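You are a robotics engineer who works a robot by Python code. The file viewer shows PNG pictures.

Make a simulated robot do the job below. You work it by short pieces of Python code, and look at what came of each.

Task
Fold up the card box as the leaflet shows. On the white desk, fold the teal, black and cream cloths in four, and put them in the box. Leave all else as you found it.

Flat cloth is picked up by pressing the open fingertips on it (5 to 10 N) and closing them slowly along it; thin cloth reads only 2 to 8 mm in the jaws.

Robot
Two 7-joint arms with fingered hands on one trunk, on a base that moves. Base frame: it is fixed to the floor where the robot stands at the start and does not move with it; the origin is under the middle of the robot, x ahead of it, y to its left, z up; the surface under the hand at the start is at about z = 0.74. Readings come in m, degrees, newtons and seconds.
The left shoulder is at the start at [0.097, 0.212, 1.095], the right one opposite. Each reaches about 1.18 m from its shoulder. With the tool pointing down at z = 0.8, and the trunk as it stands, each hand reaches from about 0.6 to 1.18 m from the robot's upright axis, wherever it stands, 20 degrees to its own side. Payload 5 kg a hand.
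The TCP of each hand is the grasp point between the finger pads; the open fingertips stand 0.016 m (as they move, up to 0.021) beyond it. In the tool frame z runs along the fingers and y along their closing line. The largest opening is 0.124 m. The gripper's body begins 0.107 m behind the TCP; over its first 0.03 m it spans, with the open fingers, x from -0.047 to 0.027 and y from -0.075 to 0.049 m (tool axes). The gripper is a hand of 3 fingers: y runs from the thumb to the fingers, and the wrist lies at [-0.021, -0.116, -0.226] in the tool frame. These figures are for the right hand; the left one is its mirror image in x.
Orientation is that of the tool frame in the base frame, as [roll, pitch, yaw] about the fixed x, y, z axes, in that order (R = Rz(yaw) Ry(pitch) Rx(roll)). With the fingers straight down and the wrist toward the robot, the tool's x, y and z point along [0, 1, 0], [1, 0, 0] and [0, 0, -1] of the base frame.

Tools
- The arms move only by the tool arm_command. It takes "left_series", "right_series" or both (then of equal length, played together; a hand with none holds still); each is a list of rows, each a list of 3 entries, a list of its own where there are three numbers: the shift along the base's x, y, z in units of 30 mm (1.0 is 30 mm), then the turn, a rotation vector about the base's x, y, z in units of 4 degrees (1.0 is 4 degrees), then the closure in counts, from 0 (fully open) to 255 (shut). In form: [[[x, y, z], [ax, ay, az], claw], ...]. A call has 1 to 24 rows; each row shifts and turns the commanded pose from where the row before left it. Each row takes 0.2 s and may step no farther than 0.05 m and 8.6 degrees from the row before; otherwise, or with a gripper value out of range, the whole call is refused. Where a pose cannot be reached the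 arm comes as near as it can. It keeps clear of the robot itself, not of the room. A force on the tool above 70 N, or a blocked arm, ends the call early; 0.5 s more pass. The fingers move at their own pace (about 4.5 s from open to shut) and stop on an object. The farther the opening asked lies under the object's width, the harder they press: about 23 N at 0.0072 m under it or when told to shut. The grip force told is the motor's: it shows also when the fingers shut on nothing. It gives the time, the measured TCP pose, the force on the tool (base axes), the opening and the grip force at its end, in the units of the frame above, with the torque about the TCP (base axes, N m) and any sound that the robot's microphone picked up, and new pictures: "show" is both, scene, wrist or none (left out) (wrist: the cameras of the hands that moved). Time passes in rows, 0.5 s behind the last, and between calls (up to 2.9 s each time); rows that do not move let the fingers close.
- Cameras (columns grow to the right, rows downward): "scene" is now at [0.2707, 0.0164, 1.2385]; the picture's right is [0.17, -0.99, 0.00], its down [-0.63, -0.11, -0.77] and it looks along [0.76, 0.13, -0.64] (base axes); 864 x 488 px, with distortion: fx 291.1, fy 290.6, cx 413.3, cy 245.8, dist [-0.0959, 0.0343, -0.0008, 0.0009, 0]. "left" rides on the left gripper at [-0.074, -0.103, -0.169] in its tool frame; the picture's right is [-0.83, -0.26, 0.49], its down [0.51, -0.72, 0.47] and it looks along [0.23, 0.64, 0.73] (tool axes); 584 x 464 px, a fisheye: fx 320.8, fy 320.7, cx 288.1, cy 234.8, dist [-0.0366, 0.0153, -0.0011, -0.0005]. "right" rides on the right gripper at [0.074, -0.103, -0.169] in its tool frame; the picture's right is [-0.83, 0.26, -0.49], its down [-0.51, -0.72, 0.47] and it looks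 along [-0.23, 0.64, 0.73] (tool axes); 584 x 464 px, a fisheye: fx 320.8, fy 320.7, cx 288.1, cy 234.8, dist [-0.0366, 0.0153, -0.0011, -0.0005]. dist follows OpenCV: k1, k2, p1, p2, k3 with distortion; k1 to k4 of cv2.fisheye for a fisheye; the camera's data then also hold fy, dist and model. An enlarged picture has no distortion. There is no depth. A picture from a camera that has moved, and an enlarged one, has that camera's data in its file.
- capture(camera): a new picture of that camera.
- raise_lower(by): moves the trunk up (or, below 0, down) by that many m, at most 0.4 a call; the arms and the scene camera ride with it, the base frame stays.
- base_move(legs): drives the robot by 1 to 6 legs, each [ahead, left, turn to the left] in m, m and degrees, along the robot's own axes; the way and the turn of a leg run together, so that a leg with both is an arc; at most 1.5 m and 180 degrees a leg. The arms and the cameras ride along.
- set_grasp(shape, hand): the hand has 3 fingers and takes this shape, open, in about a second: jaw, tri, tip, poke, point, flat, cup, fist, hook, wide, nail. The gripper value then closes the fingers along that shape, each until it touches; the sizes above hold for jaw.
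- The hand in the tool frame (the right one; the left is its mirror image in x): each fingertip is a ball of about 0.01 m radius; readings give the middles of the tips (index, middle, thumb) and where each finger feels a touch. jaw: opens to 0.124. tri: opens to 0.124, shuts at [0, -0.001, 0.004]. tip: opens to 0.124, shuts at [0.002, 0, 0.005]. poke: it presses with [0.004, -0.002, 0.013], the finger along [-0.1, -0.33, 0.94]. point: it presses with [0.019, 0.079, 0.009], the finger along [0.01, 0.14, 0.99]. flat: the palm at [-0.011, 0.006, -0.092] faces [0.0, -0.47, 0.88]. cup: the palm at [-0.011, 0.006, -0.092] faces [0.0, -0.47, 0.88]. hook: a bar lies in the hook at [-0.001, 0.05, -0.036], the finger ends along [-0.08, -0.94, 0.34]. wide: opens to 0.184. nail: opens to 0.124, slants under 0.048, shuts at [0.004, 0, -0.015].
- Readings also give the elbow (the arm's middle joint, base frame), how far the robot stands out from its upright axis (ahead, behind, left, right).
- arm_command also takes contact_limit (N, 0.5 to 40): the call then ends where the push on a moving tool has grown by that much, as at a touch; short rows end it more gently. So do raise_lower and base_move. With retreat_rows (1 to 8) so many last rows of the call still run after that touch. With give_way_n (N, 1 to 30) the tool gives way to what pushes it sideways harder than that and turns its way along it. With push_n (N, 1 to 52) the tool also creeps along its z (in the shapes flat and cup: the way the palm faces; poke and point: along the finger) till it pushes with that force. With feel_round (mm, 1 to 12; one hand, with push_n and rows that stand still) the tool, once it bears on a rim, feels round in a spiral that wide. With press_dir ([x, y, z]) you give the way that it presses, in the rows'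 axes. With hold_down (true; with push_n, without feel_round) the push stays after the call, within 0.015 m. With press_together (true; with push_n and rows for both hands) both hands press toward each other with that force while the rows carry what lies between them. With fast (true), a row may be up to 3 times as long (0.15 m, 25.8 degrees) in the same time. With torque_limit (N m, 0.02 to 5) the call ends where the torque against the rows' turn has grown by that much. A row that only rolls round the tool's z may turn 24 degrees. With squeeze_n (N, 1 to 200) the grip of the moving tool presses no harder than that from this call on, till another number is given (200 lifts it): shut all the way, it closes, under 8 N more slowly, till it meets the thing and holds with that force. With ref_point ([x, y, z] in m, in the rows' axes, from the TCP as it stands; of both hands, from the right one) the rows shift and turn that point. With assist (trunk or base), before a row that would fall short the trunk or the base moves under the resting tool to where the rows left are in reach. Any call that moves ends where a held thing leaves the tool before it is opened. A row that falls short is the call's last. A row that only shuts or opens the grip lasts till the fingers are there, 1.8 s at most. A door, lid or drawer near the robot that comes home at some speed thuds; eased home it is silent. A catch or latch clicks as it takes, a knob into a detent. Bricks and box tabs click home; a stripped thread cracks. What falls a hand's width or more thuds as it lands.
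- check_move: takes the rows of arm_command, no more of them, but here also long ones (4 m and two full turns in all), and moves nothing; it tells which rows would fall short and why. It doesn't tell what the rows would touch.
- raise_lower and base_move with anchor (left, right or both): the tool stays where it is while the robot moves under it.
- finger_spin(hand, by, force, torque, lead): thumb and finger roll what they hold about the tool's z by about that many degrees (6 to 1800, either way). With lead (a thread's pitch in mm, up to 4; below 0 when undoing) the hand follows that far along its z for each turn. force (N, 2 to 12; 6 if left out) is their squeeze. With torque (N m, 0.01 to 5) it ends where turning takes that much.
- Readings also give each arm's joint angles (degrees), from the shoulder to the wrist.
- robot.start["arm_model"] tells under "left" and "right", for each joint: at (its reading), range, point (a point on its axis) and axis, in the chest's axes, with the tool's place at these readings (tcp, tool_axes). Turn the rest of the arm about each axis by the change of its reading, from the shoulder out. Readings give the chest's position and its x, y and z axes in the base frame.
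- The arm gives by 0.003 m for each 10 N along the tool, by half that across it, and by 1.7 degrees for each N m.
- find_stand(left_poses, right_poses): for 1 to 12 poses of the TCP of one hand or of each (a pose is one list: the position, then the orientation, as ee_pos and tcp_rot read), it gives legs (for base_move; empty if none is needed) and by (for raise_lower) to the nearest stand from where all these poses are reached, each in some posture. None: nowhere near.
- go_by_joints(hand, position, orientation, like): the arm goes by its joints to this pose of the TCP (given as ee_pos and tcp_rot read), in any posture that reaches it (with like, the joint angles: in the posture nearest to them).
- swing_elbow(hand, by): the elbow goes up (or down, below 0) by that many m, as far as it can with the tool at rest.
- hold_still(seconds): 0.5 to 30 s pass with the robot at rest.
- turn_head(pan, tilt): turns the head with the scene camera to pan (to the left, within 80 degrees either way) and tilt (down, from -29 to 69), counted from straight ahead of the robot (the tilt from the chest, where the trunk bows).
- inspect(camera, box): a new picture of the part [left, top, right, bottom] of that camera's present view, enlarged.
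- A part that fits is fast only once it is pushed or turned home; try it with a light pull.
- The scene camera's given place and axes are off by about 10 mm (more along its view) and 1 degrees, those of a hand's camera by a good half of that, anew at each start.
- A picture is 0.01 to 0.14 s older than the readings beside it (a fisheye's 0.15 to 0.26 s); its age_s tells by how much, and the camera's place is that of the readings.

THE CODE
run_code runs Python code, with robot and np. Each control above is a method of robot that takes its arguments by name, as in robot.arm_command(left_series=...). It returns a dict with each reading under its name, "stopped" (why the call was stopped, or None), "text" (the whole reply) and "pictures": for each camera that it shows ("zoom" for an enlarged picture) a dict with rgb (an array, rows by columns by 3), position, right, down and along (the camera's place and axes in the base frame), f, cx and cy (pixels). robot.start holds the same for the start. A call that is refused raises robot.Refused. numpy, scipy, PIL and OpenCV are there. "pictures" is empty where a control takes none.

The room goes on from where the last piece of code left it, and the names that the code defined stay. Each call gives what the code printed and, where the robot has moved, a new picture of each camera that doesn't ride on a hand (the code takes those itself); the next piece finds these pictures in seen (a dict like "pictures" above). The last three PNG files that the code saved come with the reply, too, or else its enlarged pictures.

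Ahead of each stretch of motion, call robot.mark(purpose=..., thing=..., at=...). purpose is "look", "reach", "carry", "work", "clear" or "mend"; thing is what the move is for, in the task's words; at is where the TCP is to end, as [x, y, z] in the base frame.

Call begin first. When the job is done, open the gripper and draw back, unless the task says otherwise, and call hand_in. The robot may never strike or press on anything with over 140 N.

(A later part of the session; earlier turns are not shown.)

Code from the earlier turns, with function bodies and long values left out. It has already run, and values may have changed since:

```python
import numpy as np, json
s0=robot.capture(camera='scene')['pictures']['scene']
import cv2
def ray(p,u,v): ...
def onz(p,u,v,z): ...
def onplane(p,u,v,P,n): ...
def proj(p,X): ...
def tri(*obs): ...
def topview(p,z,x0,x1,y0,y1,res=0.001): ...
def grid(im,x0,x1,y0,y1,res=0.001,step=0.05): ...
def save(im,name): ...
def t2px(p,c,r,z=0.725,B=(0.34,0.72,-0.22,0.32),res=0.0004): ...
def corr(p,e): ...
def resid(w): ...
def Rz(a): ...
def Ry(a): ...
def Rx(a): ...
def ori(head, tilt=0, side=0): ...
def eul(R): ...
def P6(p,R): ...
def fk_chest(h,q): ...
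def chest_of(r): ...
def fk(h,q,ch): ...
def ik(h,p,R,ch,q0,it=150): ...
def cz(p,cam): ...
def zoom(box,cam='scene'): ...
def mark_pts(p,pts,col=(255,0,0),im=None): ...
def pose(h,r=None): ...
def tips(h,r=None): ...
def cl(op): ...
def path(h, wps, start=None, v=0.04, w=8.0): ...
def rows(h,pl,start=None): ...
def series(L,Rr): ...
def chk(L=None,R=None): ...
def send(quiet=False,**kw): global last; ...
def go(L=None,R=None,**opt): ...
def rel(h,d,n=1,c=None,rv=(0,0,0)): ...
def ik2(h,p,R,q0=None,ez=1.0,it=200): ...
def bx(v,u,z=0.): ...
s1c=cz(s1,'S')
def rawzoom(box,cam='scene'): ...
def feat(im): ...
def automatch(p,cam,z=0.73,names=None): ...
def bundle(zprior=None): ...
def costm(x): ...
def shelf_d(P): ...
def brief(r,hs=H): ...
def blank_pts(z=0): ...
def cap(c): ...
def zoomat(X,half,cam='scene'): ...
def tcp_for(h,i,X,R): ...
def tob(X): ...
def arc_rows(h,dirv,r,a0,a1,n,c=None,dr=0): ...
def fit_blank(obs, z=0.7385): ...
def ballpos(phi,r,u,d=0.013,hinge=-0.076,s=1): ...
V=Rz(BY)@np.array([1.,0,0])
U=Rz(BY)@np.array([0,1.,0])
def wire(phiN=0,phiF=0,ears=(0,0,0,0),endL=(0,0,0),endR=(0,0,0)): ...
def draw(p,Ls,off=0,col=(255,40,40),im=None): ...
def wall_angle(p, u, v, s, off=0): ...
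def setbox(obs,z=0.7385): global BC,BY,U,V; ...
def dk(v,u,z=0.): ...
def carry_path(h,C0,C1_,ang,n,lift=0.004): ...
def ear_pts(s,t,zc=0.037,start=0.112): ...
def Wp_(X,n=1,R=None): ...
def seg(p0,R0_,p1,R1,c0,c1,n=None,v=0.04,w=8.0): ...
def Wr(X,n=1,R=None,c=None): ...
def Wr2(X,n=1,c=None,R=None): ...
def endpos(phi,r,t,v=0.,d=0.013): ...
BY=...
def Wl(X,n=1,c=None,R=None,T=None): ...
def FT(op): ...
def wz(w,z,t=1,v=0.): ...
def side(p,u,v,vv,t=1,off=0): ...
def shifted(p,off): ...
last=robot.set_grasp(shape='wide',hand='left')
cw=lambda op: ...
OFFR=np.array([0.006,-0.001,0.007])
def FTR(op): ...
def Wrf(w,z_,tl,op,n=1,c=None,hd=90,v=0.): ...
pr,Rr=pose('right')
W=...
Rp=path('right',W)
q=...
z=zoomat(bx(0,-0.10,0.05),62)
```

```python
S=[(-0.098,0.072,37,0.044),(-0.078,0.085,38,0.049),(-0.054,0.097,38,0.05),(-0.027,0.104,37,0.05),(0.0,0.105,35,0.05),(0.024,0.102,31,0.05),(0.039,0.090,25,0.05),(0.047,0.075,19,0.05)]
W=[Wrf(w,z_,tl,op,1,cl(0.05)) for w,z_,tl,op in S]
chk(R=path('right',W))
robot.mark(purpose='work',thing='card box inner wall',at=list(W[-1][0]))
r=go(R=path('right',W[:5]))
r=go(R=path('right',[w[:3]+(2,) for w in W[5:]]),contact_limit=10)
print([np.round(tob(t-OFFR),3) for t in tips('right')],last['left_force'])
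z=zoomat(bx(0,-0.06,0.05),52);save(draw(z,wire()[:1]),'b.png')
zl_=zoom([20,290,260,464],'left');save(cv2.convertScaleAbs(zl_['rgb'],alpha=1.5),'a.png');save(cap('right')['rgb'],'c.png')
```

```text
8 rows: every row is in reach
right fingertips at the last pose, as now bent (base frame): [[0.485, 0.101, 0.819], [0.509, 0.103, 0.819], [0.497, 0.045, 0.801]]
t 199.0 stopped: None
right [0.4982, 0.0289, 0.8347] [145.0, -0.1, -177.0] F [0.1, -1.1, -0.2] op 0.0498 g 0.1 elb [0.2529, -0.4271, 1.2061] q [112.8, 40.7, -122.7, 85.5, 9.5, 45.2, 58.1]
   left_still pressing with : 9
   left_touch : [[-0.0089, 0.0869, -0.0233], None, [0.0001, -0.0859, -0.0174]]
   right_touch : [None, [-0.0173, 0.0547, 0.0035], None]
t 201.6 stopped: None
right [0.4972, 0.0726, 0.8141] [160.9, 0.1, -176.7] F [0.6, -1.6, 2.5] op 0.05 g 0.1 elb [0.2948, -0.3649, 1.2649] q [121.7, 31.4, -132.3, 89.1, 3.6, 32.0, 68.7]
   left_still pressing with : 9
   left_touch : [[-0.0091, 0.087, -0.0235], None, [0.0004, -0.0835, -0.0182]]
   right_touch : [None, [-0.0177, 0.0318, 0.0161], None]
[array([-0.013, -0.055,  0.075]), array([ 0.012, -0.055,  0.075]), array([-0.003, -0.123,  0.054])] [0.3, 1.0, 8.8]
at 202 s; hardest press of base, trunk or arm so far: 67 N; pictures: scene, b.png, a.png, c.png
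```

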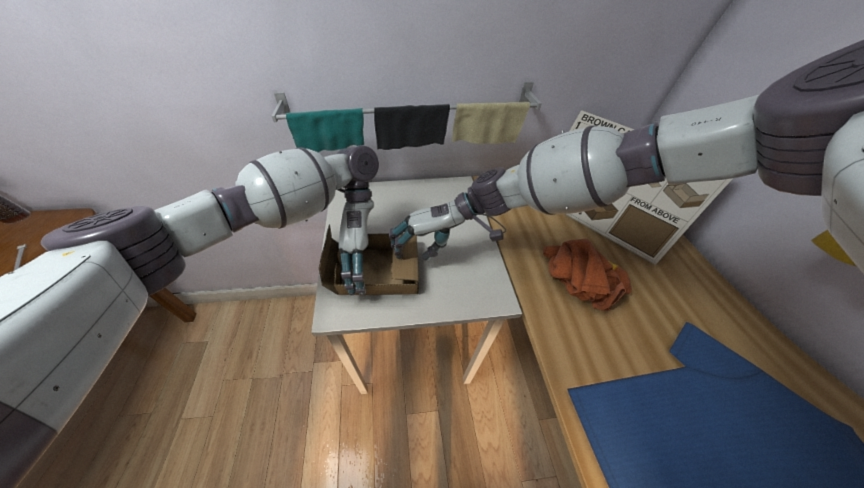

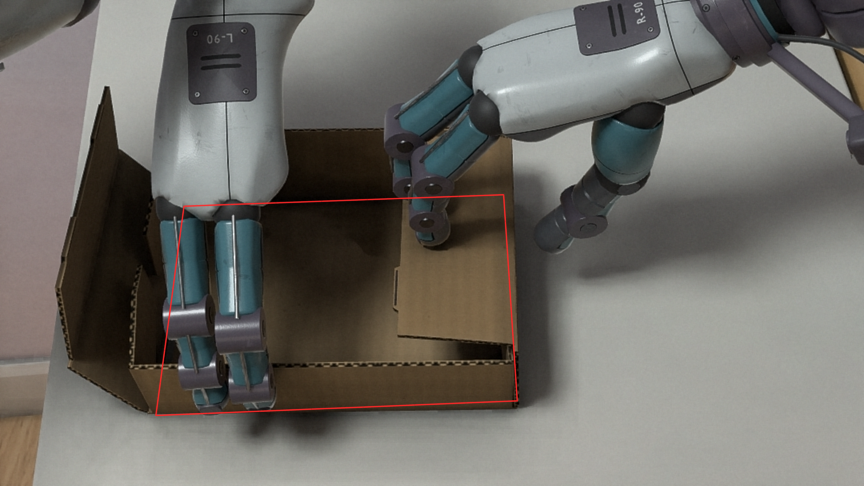

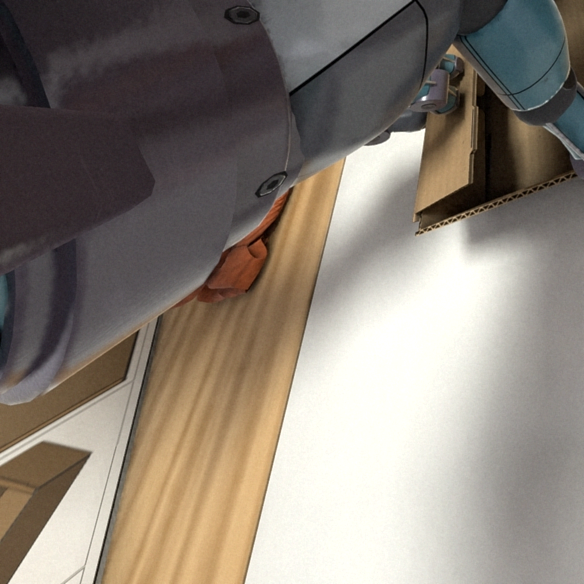

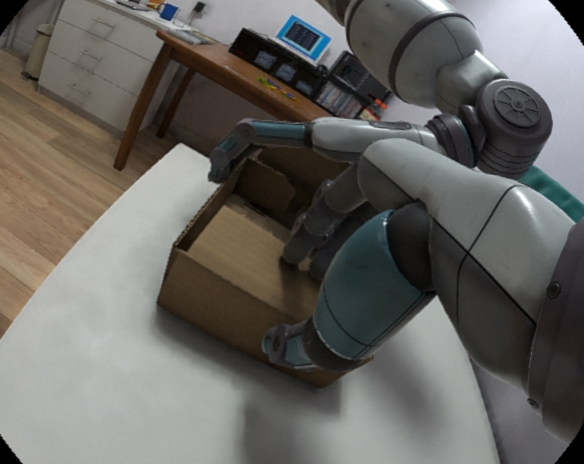

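```python
def TT(op): return np.array([0.0,-op/2-0.0113,0.003])
def Wt(w,z_,op,tl,t=-1,off=None,n=1,v=0.,hd=None):
    R=ori(BY+(90 if t<0 else -90) if hd is None else BY+hd,tl);off=(OFFR if t<0 else 0) if off is None else off
    return (wz(w,z_,t,v)+off-R@TT(op),R,cl(op),n)
PIN=[(-0.016,0.049,0.046,14),(-0.0145,0.045,0.041,9.5),(-0.014,0.041,0.036,6),(-0.014,0.038,0.031,3),(-0.014,0.035,0.026,1),(-0.014,0.033,0.021,0),(-0.014,0.032,0.016,0)]
W=[Wt(*a) for a in PIN]
robot.mark(purpose='work',thing='card box inner wall',at=list(W[-1][0]))
r=go(R=path('right',W[:5]+[(None,None,None,1)]),squeeze_n=14)
print([np.round(tob(t-OFFR),3) for t in tips('right')],last['left_force'])
z=zoomat(bx(0,-0.06,0.05),52);save(cv2.convertScaleAbs(draw(z,wire()[:1]),alpha=1.3),'b.png')
save(np.hstack([cv2.convertScaleAbs(cap('left')['rgb'],alpha=1.4),cap('right')['rgb']]),'c.png')
```

```text
t 203.5 stopped: stopped in row 6 (left hand): the held thing left the tool; the commanded pose is now the measured one
right [0.5014, 0.0721, 0.7865] [179.0, 0.3, -177.0] F [-1.5, 1.5, 2.9] op 0.0342 g 4.8 elb [0.3219, -0.294, 1.3139] q [128.4, 21.7, -140.4, 89.8, -13.9, 24.9, 91.7]
   left_still pressing with : 9
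   left_touch : [None, None, [0.0011, -0.0801, -0.0184]]
   right_touch : [[0.0089, 0.0185, 0.0091], None, None]
   stopped in row 6 (left hand) : the held thing left the tool; the commanded pose is now the measured one
[array([-0.008, -0.067,  0.038]), array([ 0.017, -0.065,  0.038]), array([ 0.001, -0.113,  0.038])] [0.9, 0.0, 8.0]
at 204 s; hardest press of base, trunk or arm so far: 67 N; pictures: scene, b.png, c.png
```

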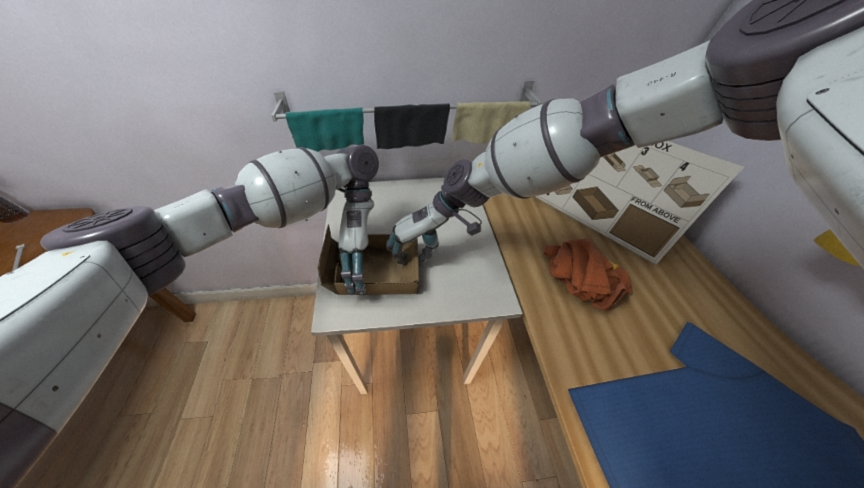

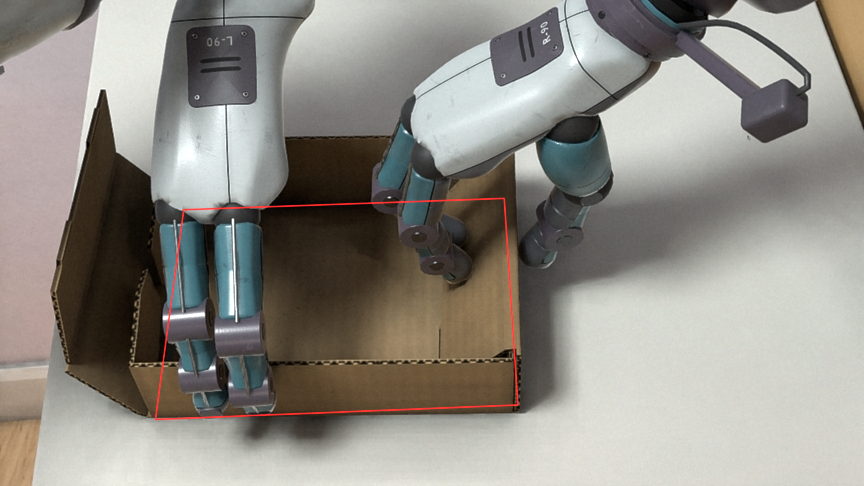

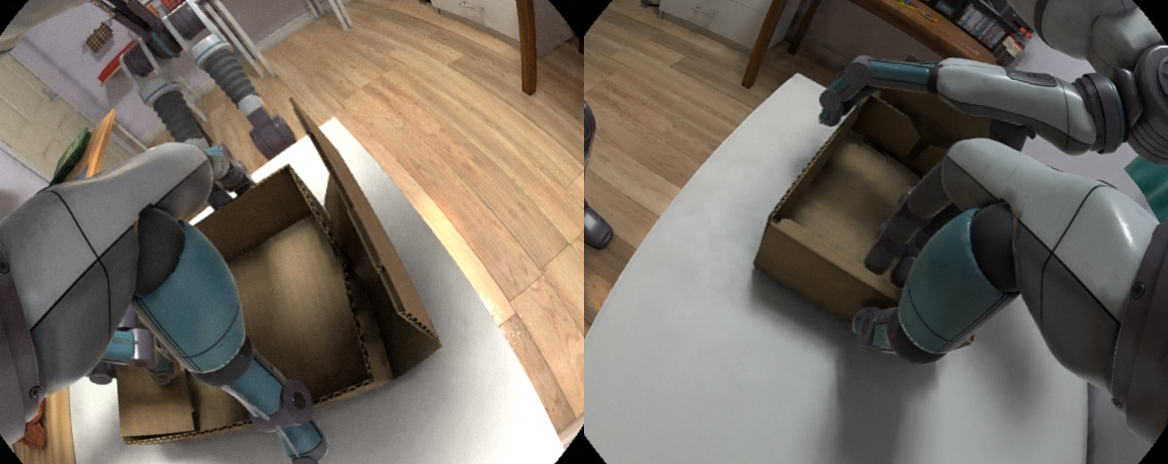

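```python
rowsR=[rel('right',-U*0.0031+np.array([0,0,-0.0018]),1,cl(op))[0] for op in (0.024,0.019,0.014,0.009)]+rel('right',[0,0,0],4,cl(0.004))
r=send(right_series=rowsR,squeeze_n=14)
print([np.round(tob(t-OFFR),3) for t in tips('right')],last['left_force'])
z=zoomat(bx(0,-0.06,0.05),52);save(cv2.convertScaleAbs(draw(z,wire()[:1]),alpha=1.3),'b.png')
save(np.hstack([cv2.convertScaleAbs(cap('left')['rgb'],alpha=1.4),cap('right')['rgb']]),'c.png')
```

```text
t 208.5 stopped: None
right [0.5021, 0.0615, 0.7807] [178.8, 0.3, -177.1] F [1.3, 6.7, 4.7] op 0.0239 g 14.3 elb [0.3169, -0.313, 1.2972] q [126.2, 24.4, -137.5, 89.5, -20.7, 25.9, 95.8]
   left_mean force : [-0.01, -2.29, 8.42]
   left_still pressing with : 9
   left_touch : [[-0.0087, 0.0867, -0.0253], None, [0.0017, -0.0778, -0.0203]]
   right_mean force : [0.54, 5.98, 3.87]
   right_touch : [[0.0099, 0.0139, 0.0069], [-0.0151, 0.0146, 0.0069], [0.0012, -0.0052, 0.0012]]
[array([-0.008, -0.08 ,  0.031]), array([ 0.016, -0.08 ,  0.032]), array([ 0.   , -0.114,  0.034])] [0.0, -2.3, 8.7]
at 209 s; hardest press of base, trunk or arm so far: 67 N; pictures: scene, b.png, c.png
```

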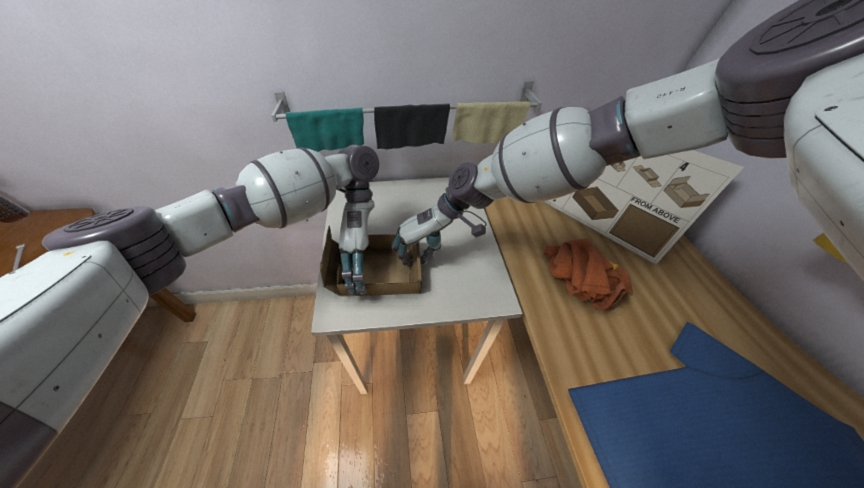

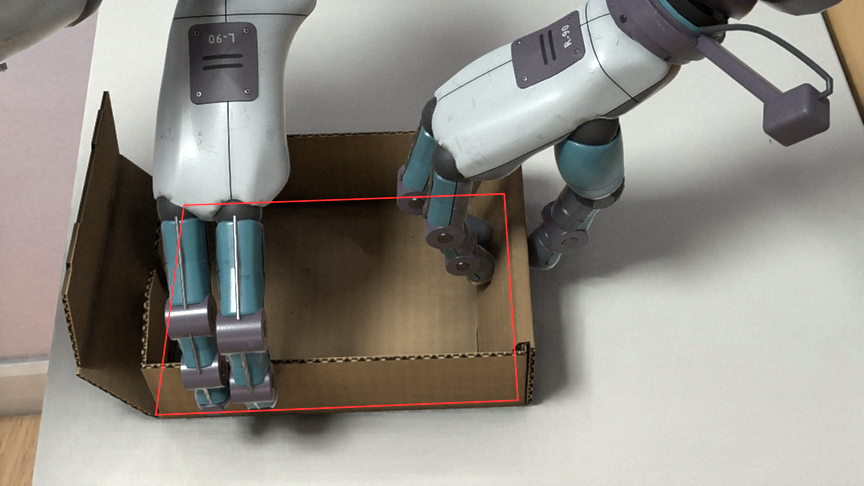

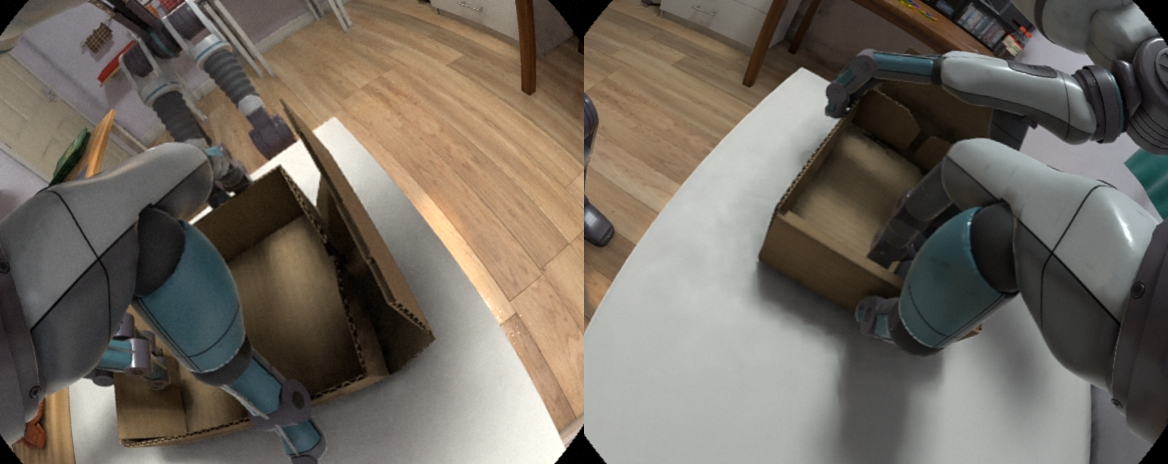

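```python
robot.mark(purpose='clear',thing='card box long walls',at=list(pose('left')[0]+[0,0,0.06]))
r=send(left_series=rel('left',[0,0,0.003],1,0)+rel('left',[0,0,0.057],3,0))
brief(last,['right'])
robot.mark(purpose='work',thing='card box inner wall',at=list(pose('right')[0]+[0,0,0.002]))
r=send(right_series=rel('right',np.array([0,0,0.002]),2)+rel('right',[0,0,0],2))
print([np.round(tob(t-OFFR),3) for t in tips('right')])
z=zoomat(bx(0,-0.06,0.05),52);save(cv2.convertScaleAbs(draw(z,wire()[:1]),alpha=1.3),'b.png')
save(np.hstack([cv2.convertScaleAbs(cap('left')['rgb'],alpha=1.4),cap('right')['rgb']]),'c.png')
```

```text
t 210.4 stopped: None
left [0.4862, 0.2197, 0.8298] [-179.7, -0.1, -87.0] F [0.0, 0.0, 0.4] op 0.184 g 0.0 elb [0.2851, 0.504, 1.1342] q [101.0, 31.4, -88.8, 78.5, 107.0, -103.9, -127.9]
   right_touch : [[0.0096, 0.0141, 0.0068], [-0.0157, 0.0121, 0.0072], [0.0011, -0.0063, 0.0019]]
t 210.4 stopped: None
right [0.5022, 0.0599, 0.7805] [178.9, 0.3, -177.1] F [0.2, 1.0, 5.6] op 0.0233 g 14.1 elb [0.317, -0.3139, 1.298] q [126.3, 24.5, -137.6, 89.6, -20.8, 26.0, 95.8]
   right_touch : [[0.0096, 0.0141, 0.0068], [-0.0157, 0.0121, 0.0072], [0.0011, -0.0063, 0.0019]]
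t 211.3 stopped: None
right [0.5022, 0.0589, 0.7807] [179.0, 0.3, -177.0] F [-0.4, 0.9, 2.6] op 0.0227 g 14.5 elb [0.317, -0.3139, 1.298] q [126.4, 24.5, -137.6, 89.6, -20.8, 26.0, 95.7]
   left_mean force : [0.03, 0.0, 0.21]
   right_mean force : [-0.36, 0.82, 2.66]
   right_touch : [[0.0082, 0.0138, 0.0075], [-0.0149, 0.0119, 0.0074], [0.0014, -0.0069, 0.0019]]
[array([-0.007, -0.085,  0.032]), array([ 0.016, -0.084,  0.032]), array([ 0.   , -0.118,  0.033])]
at 211 s; hardest press of base, trunk or arm so far: 67 N; pictures: scene, b.png, c.png
```

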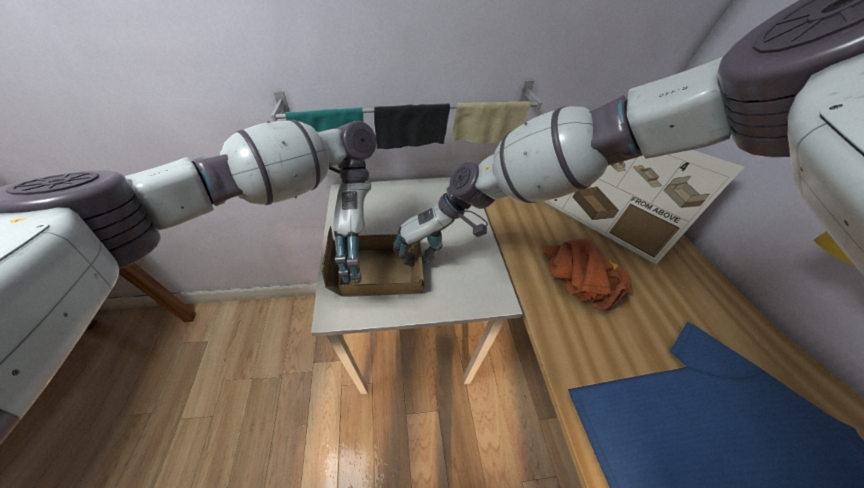

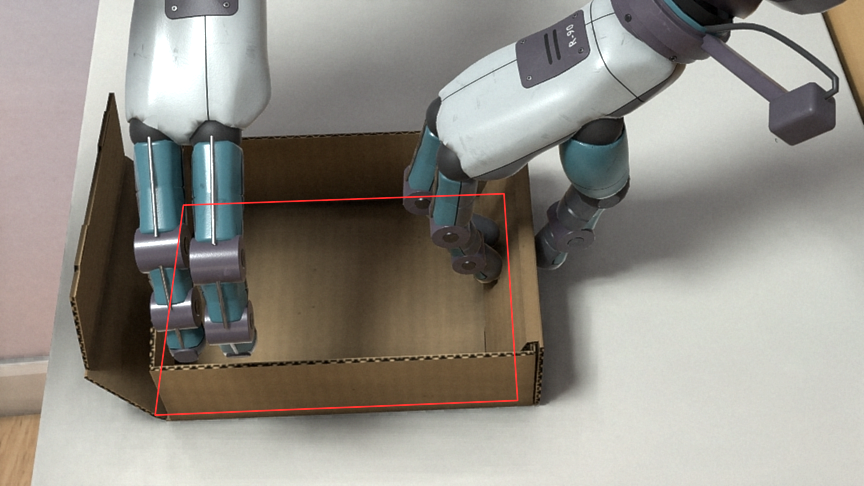

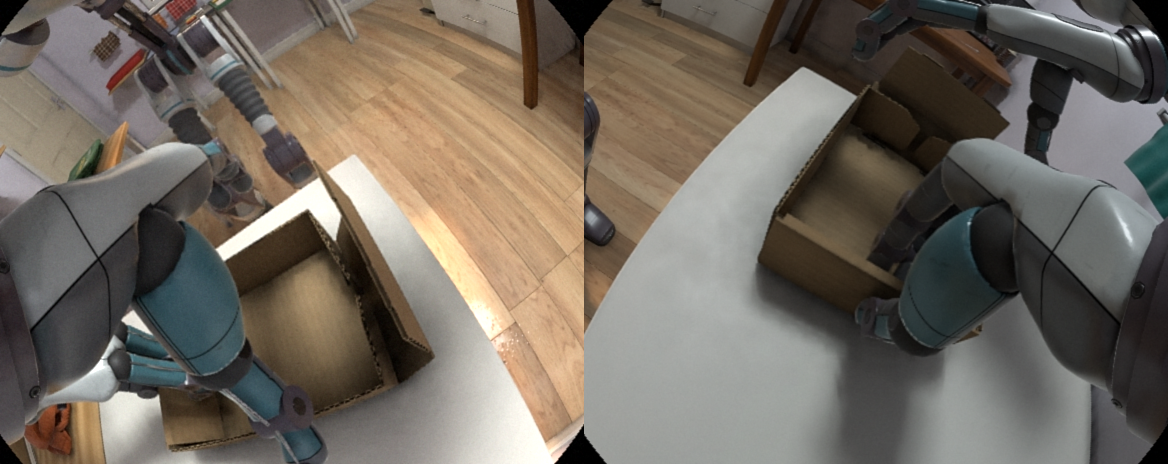

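```python
z=zoomat(bx(-0.035,-0.098,0.02),26);save(cv2.convertScaleAbs(z['rgb'],alpha=1.7),'b.png')
zl_=zoomat(bx(0.05,-0.098,0.02),42,'left');save(cv2.convertScaleAbs(zl_['rgb'],alpha=2),'a.png')
zr_=zoomat(bx(-0.06,-0.10,0.04),50,'right');save(cv2.convertScaleAbs(zr_['rgb'],alpha=2),'c.png')
print(last['right_fingertips'])
```

```text
[[0.008, 0.0187, 0.0039], [-0.0147, 0.0196, 0.004], [0.0007, -0.0146, 0.0021]]
at 211 s; hardest press of base, trunk or arm so far: 67 N; pictures: b.png, a.png, c.png
```

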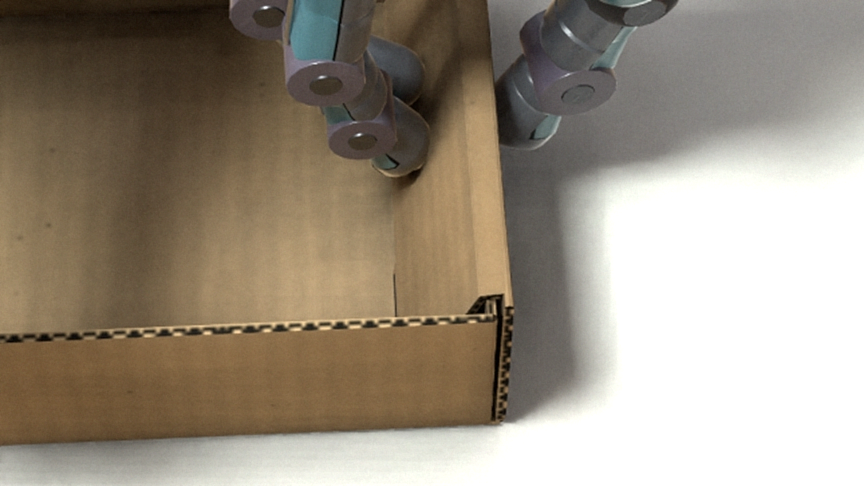

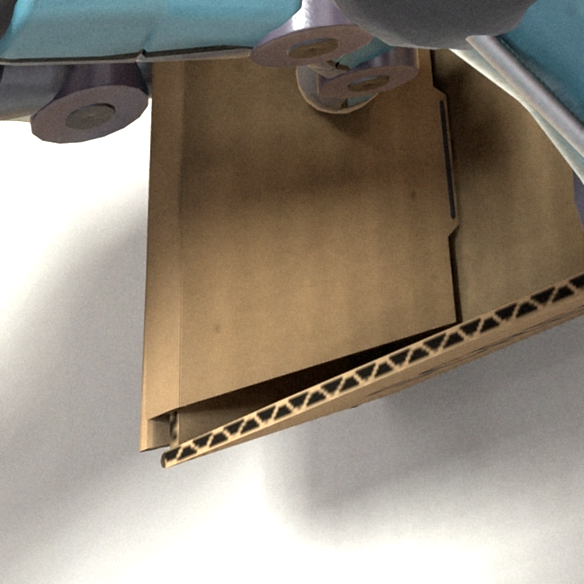

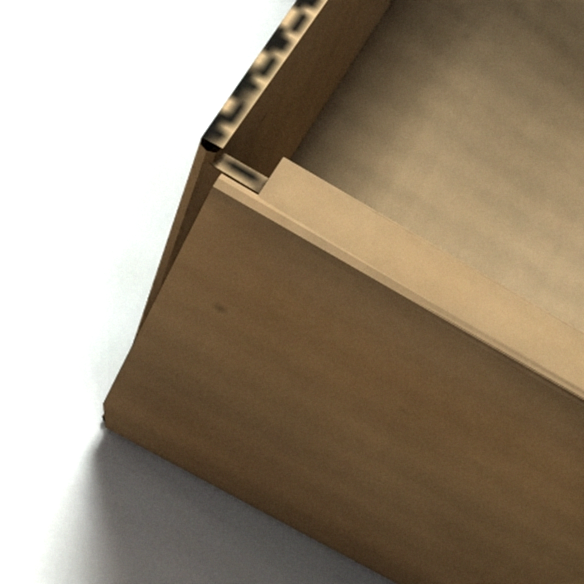

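```python
ax=V*1.0  # roll about the box's short axis; fingers (at +u) rise
r=send(right_series=rel('right',[0,0,0.0015],5,255,rv=ax*10)+rel('right',[0,0,0],3,255),squeeze_n=20)
print([np.round(tob(t-OFFR),3) for t in tips('right')])
z=zoomat(bx(-0.035,-0.098,0.02),32);save(cv2.convertScaleAbs(z['rgb'],alpha=1.6),'b.png')
zl_=zoomat(bx(0.05,-0.098,0.02),42,'left');save(cv2.convertScaleAbs(zl_['rgb'],alpha=2),'a.png')
```

```text
t 213.6 stopped: None
right [0.5014, 0.0593, 0.7817] [169.1, 0.2, -177.0] F [0.1, -0.2, -0.4] op 0.0189 g 20.6 elb [0.296, -0.3649, 1.244] q [119.0, 31.6, -128.3, 88.4, -18.2, 29.7, 87.1]
   left_mean force : [-0.12, 0.04, 0.29]
   right_mean force : [0.02, -0.48, -0.3]
   right_touch : [[0.009, 0.0122, 0.0058], [-0.0147, 0.0129, 0.0063], [0.0006, -0.0062, 0.0018]]
[array([-0.009, -0.085,  0.034]), array([ 0.016, -0.083,  0.035]), array([-0.001, -0.116,  0.032])]
at 214 s; hardest press of base, trunk or arm so far: 67 N; pictures: scene, b.png, a.png
```

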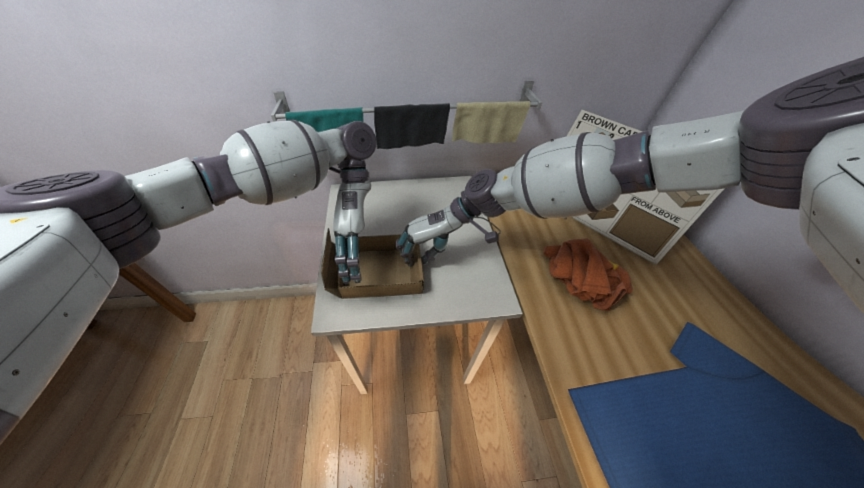

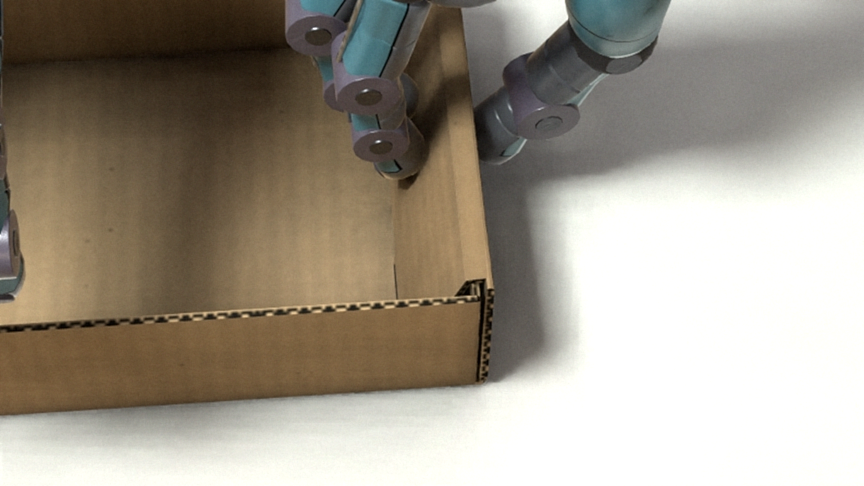

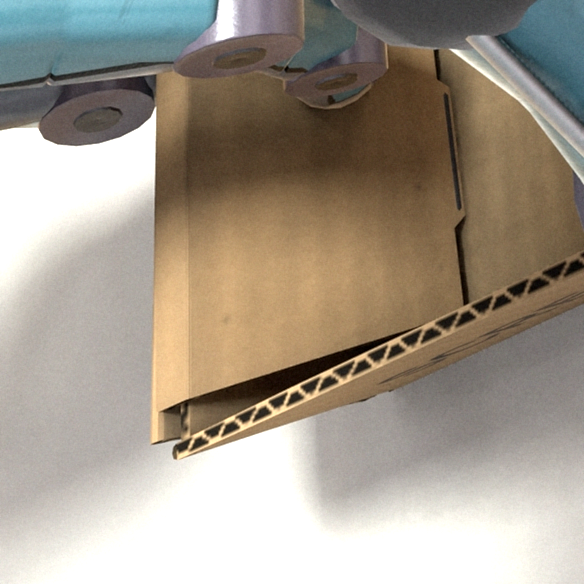

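```python
zc_=0.7385
for nm,uv,zz in [('foot',(395,280),0),('foot2',(394,215),0),('outer bottom',(488,381),0),('outer top',(493,290),0.059),('spine inner',(468,281),0.06),('spine far in',(444,20),0.06),('spine far out',(463,20),0.06)]:
    print(nm,np.round(tob(onz(z,*uv,zc_+zz)),4))
for nm,uv,zz in [('foot',(464,260),0),('tab',(459,150),0),('outer top',(153,420),0.06),('spine inner',(188,395),0.06)]:
    print(nm,np.round(tob(onz(zl_,*uv,zc_+zz)),4))
print(last['right_fingertips'])
```

```text
foot [-0.0373 -0.0838 -0.    ]
foot2 [-0.0092 -0.0846  0.    ]
outer bottom [-0.0799 -0.114   0.    ]
outer top [-0.0815 -0.1139  0.059 ]
spine inner [-0.0783 -0.106   0.06  ]
spine far in [ 0.032  -0.1044  0.06  ]
spine far out [ 0.0317 -0.1111  0.06  ]
foot [ 0.0572 -0.078   0.    ]
tab [ 0.0364 -0.0765  0.    ]
outer top [ 0.0726 -0.1011  0.06  ]
spine inner [ 0.0712 -0.0926  0.06  ]
[[0.0091, 0.018, 0.0054], [-0.0152, 0.0199, 0.0051], [0.0009, -0.0132, 0.0016]]
at 214 s; hardest press of base, trunk or arm so far: 67 N; pictures: none, as the robot has not moved
```

```python
robot.mark(purpose='mend',thing='card box inner wall',at=list(pose('right')[0]+[0,0,-0.015]))
r=send(right_series=rel('right',U*0.004,2,cl(0.032),rv=-V*6)+rel('right',U*0.002+np.array([0,0,-0.016]),5,cl(0.034),rv=-V*7),contact_limit=14)
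print([np.round(tob(t-OFFR),3) for t in tips('right')])
z=zoomat(bx(-0.035,-0.098,0.02),32);save(cv2.convertScaleAbs(z['rgb'],alpha=1.6),'b.png')
zl_=zoomat(bx(0.05,-0.098,0.02),42,'left');save(cv2.convertScaleAbs(zl_['rgb'],alpha=2),'a.png')
```

```text
t 215.5 stopped: None
right [0.5011, 0.065, 0.7669] [-178.3, 0.2, -177.1] F [0.0, -0.9, 1.4] op 0.0376 g 7.8 elb [0.323, -0.298, 1.2951] q [125.8, 22.3, -138.2, 88.9, -25.3, 25.1, 101.0]
   right_touch : [[0.0085, 0.0201, 0.0088], [-0.0161, 0.0216, 0.009], [0.0003, -0.0155, 0.0012]]
[array([-0.009, -0.07 ,  0.015]), array([ 0.017, -0.069,  0.016]), array([ 0.   , -0.124,  0.02 ])]
at 216 s; hardest press of base, trunk or arm so far: 67 N; pictures: scene, b.png, a.png
```

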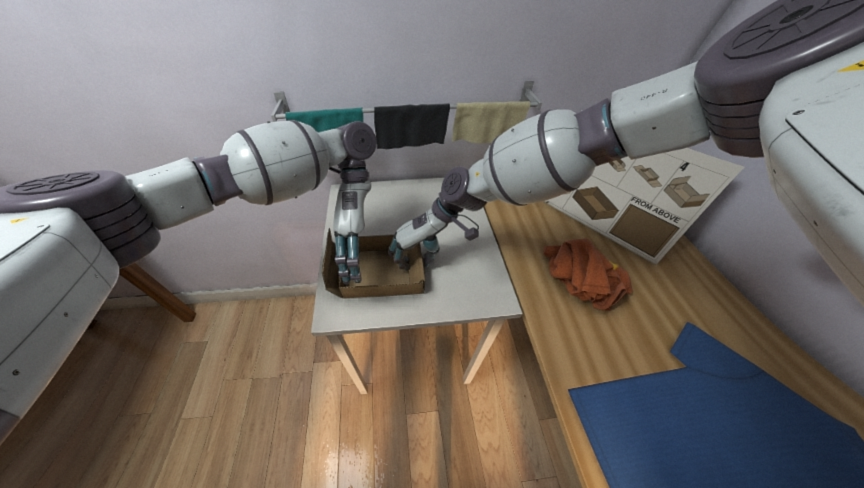

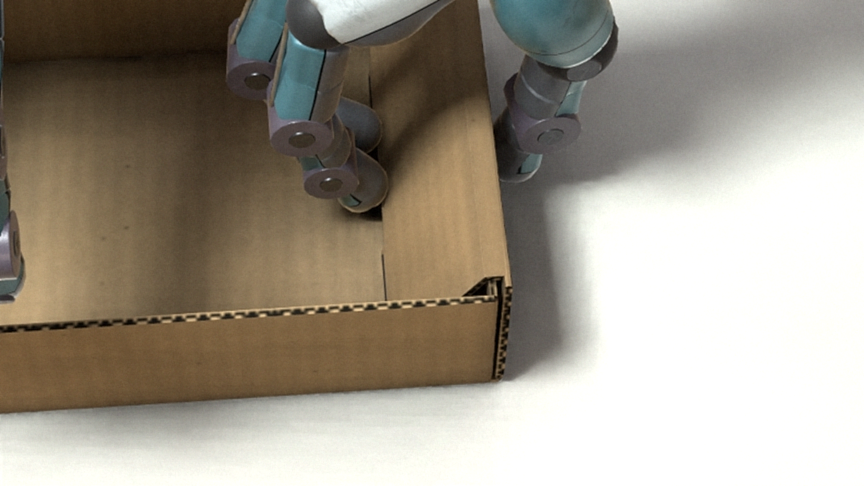

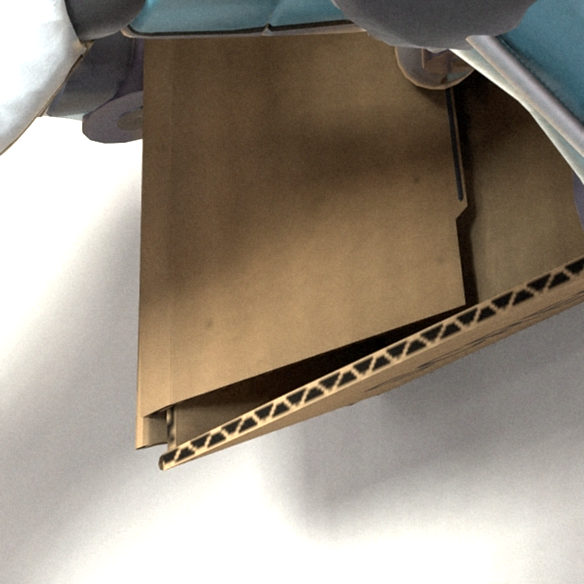

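```python
rowsR=[rel('right',-U*0.0025+np.array([0,0,0.0004]),1,cl(op),rv=V*rr)[0] for op,rr in ((0.029,0.5),(0.024,1.5),(0.019,3),(0.014,3),(0.009,3))]+rel('right',[0,0,0],5,255)
robot.mark(purpose='work',thing='card box inner wall',at=list(pose('right')[0]-U*0.0125))
r=send(right_series=rowsR,squeeze_n=20)
print([np.round(tob(t-OFFR),3) for t in tips('right')])
z=zoomat(bx(-0.035,-0.098,0.02),32);save(cv2.convertScaleAbs(z['rgb'],alpha=1.6),'b.png')
zl_=zoomat(bx(0.05,-0.098,0.02),42,'left');save(cv2.convertScaleAbs(zl_['rgb'],alpha=2),'a.png')
```

```text
t 218.4 stopped: None
right [0.5015, 0.0528, 0.768] [170.8, 0.4, -177.1] F [-0.1, -0.3, -0.5] op 0.0191 g 20.3 elb [0.296, -0.3649, 1.236] q [117.8, 31.7, -127.6, 87.9, -22.8, 29.3, 90.1]
   left_mean force : [0.01, 0.0, 0.12]
   right_mean force : [-0.09, -0.36, -0.44]
   right_touch : [[0.0079, 0.0102, 0.0029], [-0.0146, 0.0087, 0.0032], [0.0012, -0.004, 0.0025]]
[array([-0.008, -0.093,  0.02 ]), array([ 0.016, -0.093,  0.022]), array([-0.001, -0.121,  0.02 ])]
at 219 s; hardest press of base, trunk or arm so far: 67 N; pictures: scene, b.png, a.png
```

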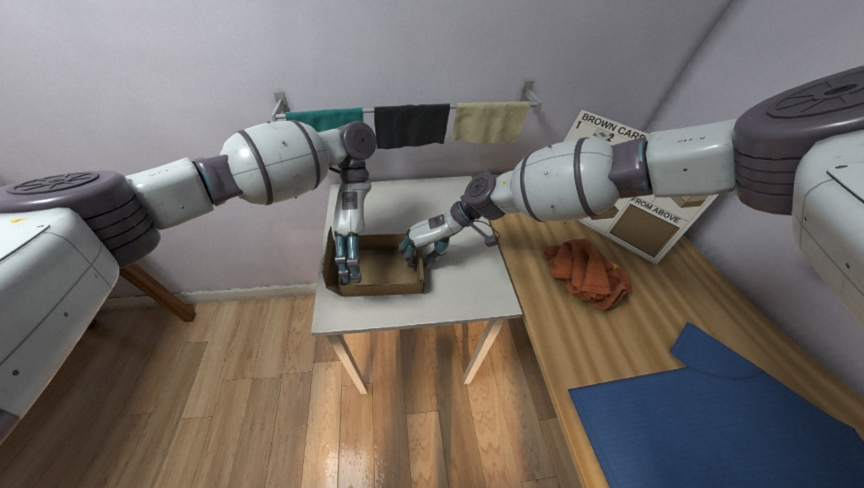

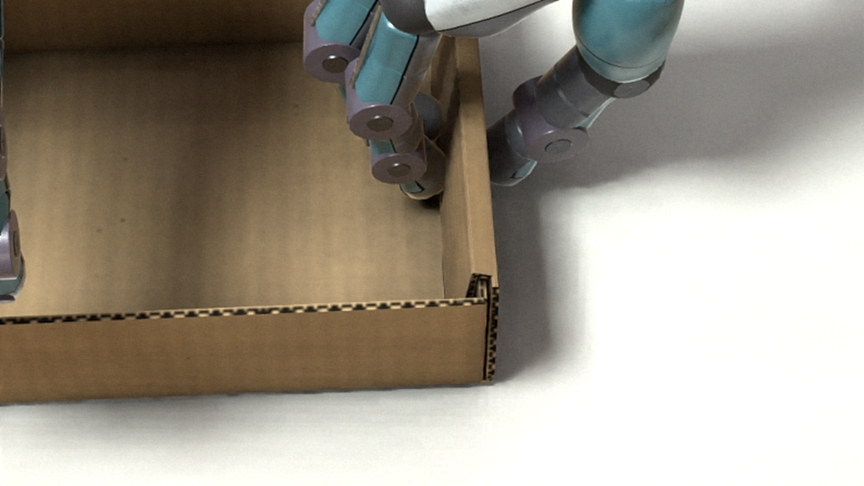

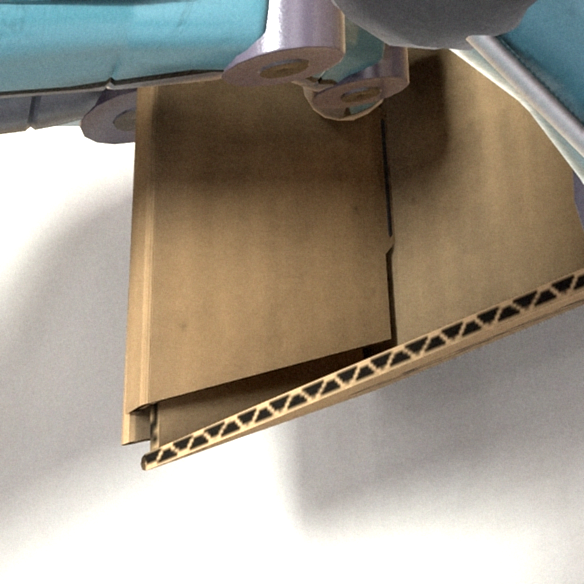

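```python
for nm,uv,zz in [('foot',(443,270),0.002),('outer bottom',(493,381),0),('outer top',(497,290),0.059),('spine inner',(471,274),0.062)]:
    print(nm,np.round(tob(onz(z,*uv,zc_+zz)),4))
for nm,uv,zz in [('foot',(390,300),0.002),('slot?',(366,355),0),('outer top',(123,442),0.059),('spine inner',(149,402),0.062)]:
    print(nm,np.round(tob(onz(zl_,*uv,zc_+zz)),4))
zl2=zoomat(bx(0.055,-0.09,0.003),20,'left');save(cv2.convertScaleAbs(zl2['rgb'],alpha=2.6),'a.png')
z2=zoomat(bx(-0.04,-0.10,0.02),16);save(cv2.convertScaleAbs(z2['rgb'],alpha=1.8),'b.png')
print(last['text'][-600:])
```

```text
foot [-0.0351 -0.1009  0.002 ]
outer bottom [-0.0799 -0.1157  0.    ]
outer top [-0.0815 -0.1152  0.059 ]
spine inner [-0.0769 -0.1071  0.062 ]
foot [ 0.0589 -0.0972  0.002 ]
slot? [ 0.0664 -0.1065  0.    ]
outer top [ 0.0737 -0.1095  0.059 ]
spine inner [ 0.0701 -0.0999  0.062 ]
_touch: [[0.0079, 0.0102, 0.0029], [-0.0146, 0.0087, 0.0032], [0.0012, -0.004, 0.0025]]
right_joint angles: [117.8, 31.7, -127.6, 87.9, -22.8, 29.3, 90.1]
right_elbow: [0.296, -0.3649, 1.236]
right joints allow a turn about the tool's z of: [210.0, -360.0]
trunk travel left (down, up): [-0.441, 0.122]
robot x, y, heading: [-0.1948, 0.073, 0.2]
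stands out: [0.87, 0.26, 0.51, 0.54]
chest position: [-0.1445, 0.0737, 1.257]
chest axes: [[0.8952, 0.0001, -0.4456], [-0.0001, 1.0, 0.0], [0.4456, 0.0, 0.8952]]
head pan, tilt: [0.1, 49.9]
hardest press of base, trunk or arm so far: 67 N
stops so far: 1
at 219 s; hardest press of base, trunk or arm so far: 67 N; pictures: a.png, b.png
```

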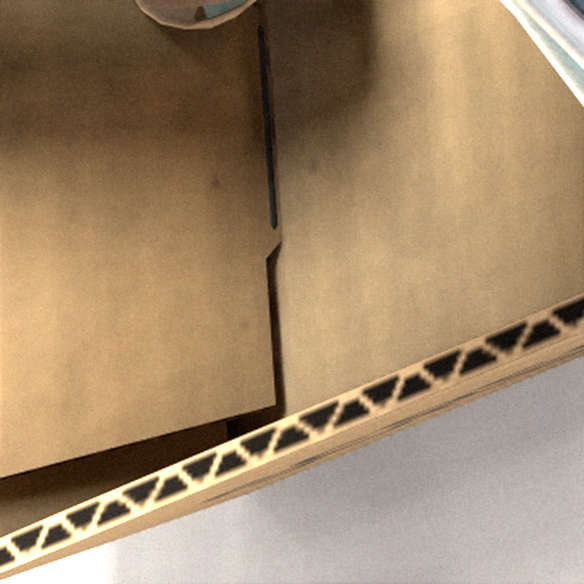

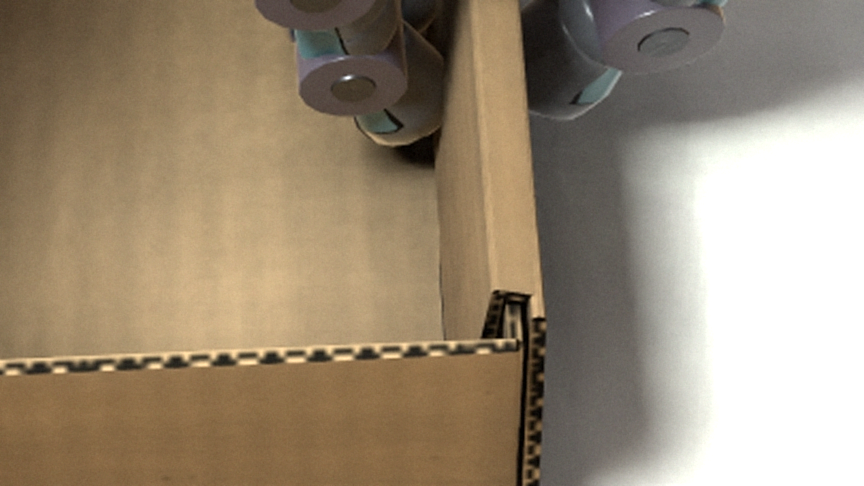

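```python
print(last['text'])
s=cap('scene');save(s['rgb'],'s.png')
l=cap('left');r_=cap('right')
save(np.hstack([l['rgb'],r_['rgb']]),'lr.png')
z=zoomat(bx(0,-0.03,0.03),70);save(z['rgb'],'z.png')
```

```text
clock: 218.4
left_ee_pos: [0.4867, 0.2195, 0.8294]
left_tcp_rot: [-179.8, -0.1, -87.0]
left_force: [0.1, 0.1, 0.2]
left_mean force: [0.01, 0.0, 0.12]
left_moment: [-0.01, -0.02, 0.0]
left_opening: 0.184
left_grasp_force: 0.1
left_shape: wide
left_fingertips: [[-0.0083, 0.1015, -0.0196], [0.0162, 0.101, -0.0178], [0.0016, -0.1034, -0.0207]]
left_joint angles: [100.9, 31.4, -88.8, 78.4, 107.0, -103.9, -127.9]
left_elbow: [0.2851, 0.504, 1.1342]
right_ee_pos: [0.5015, 0.0528, 0.768]
right_tcp_rot: [170.8, 0.4, -177.1]
right_force: [-0.1, -0.3, -0.5]
right_mean force: [-0.09, -0.36, -0.44]
right_moment: [-0.01, -0.02, 0.0]
right_opening: 0.0191
right_grasp_force: 20.3
right_shape: jaw
right_fingertips: [[0.0079, 0.0168, 0.0047], [-0.0159, 0.0163, 0.0031], [0.0014, -0.0115, 0.001]]
right_touch: [[0.0079, 0.0102, 0.0029], [-0.0146, 0.0087, 0.0032], [0.0012, -0.004, 0.0025]]
right_joint angles: [117.8, 31.7, -127.6, 87.9, -22.8, 29.3, 90.1]
right_elbow: [0.296, -0.3649, 1.236]
right joints allow a turn about the tool's z of: [210.0, -360.0]
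trunk travel left (down, up): [-0.441, 0.122]
robot x, y, heading: [-0.1948, 0.073, 0.2]
stands out: [0.87, 0.26, 0.51, 0.54]
chest position: [-0.1445, 0.0737, 1.257]
chest axes: [[0.8952, 0.0001, -0.4456], [-0.0001, 1.0, 0.0], [0.4456, 0.0, 0.8952]]
head pan, tilt: [0.1, 49.9]
hardest press of base, trunk or arm so far: 67 N
stops so far: 1
at 219 s; hardest press of base, trunk or arm so far: 67 N; pictures: s.png, lr.png, z.png
```

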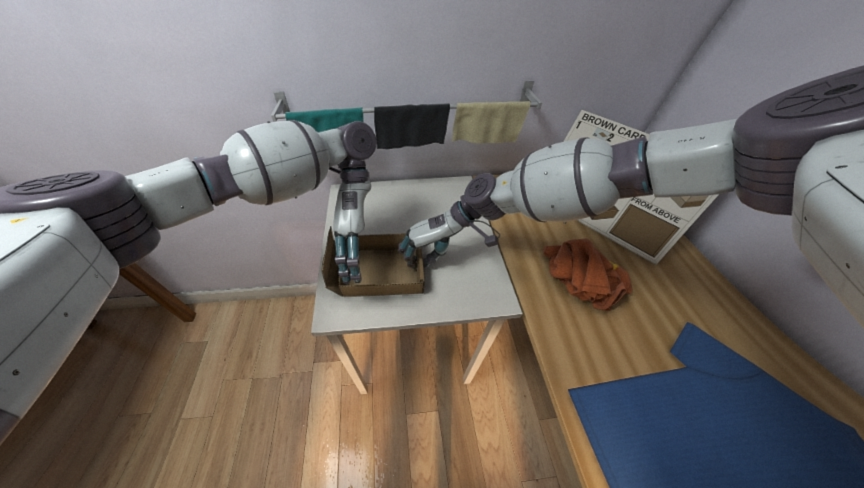

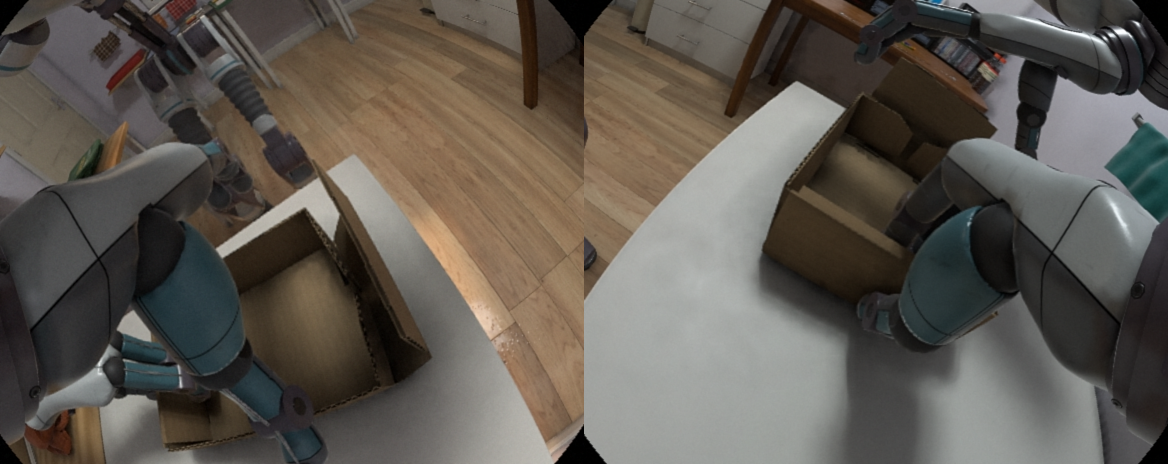

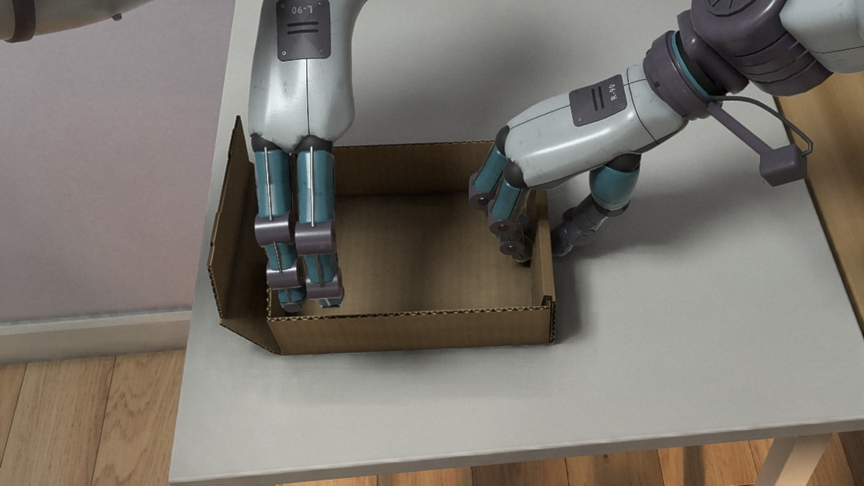

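```python
z=zoomat(bx(-0.03,-0.105,0.03),28);save(z['rgb'],'z.png')
z2=zoom([130,350,280,464],'left');save(z2['rgb'],'z2.png')
z3=zoom([160,140,380,360],'right');save(z3['rgb'],'z3.png')
print([tob(x-OFFR).round(4) for x in tips('right')])
```

```text
[array([-0.0077, -0.0925,  0.0205]), array([ 0.0161, -0.0933,  0.0222]), array([-0.0013, -0.1211,  0.0197])]
at 219 s; hardest press of base, trunk or arm so far: 67 N; pictures: z.png, z2.png, z3.png
```

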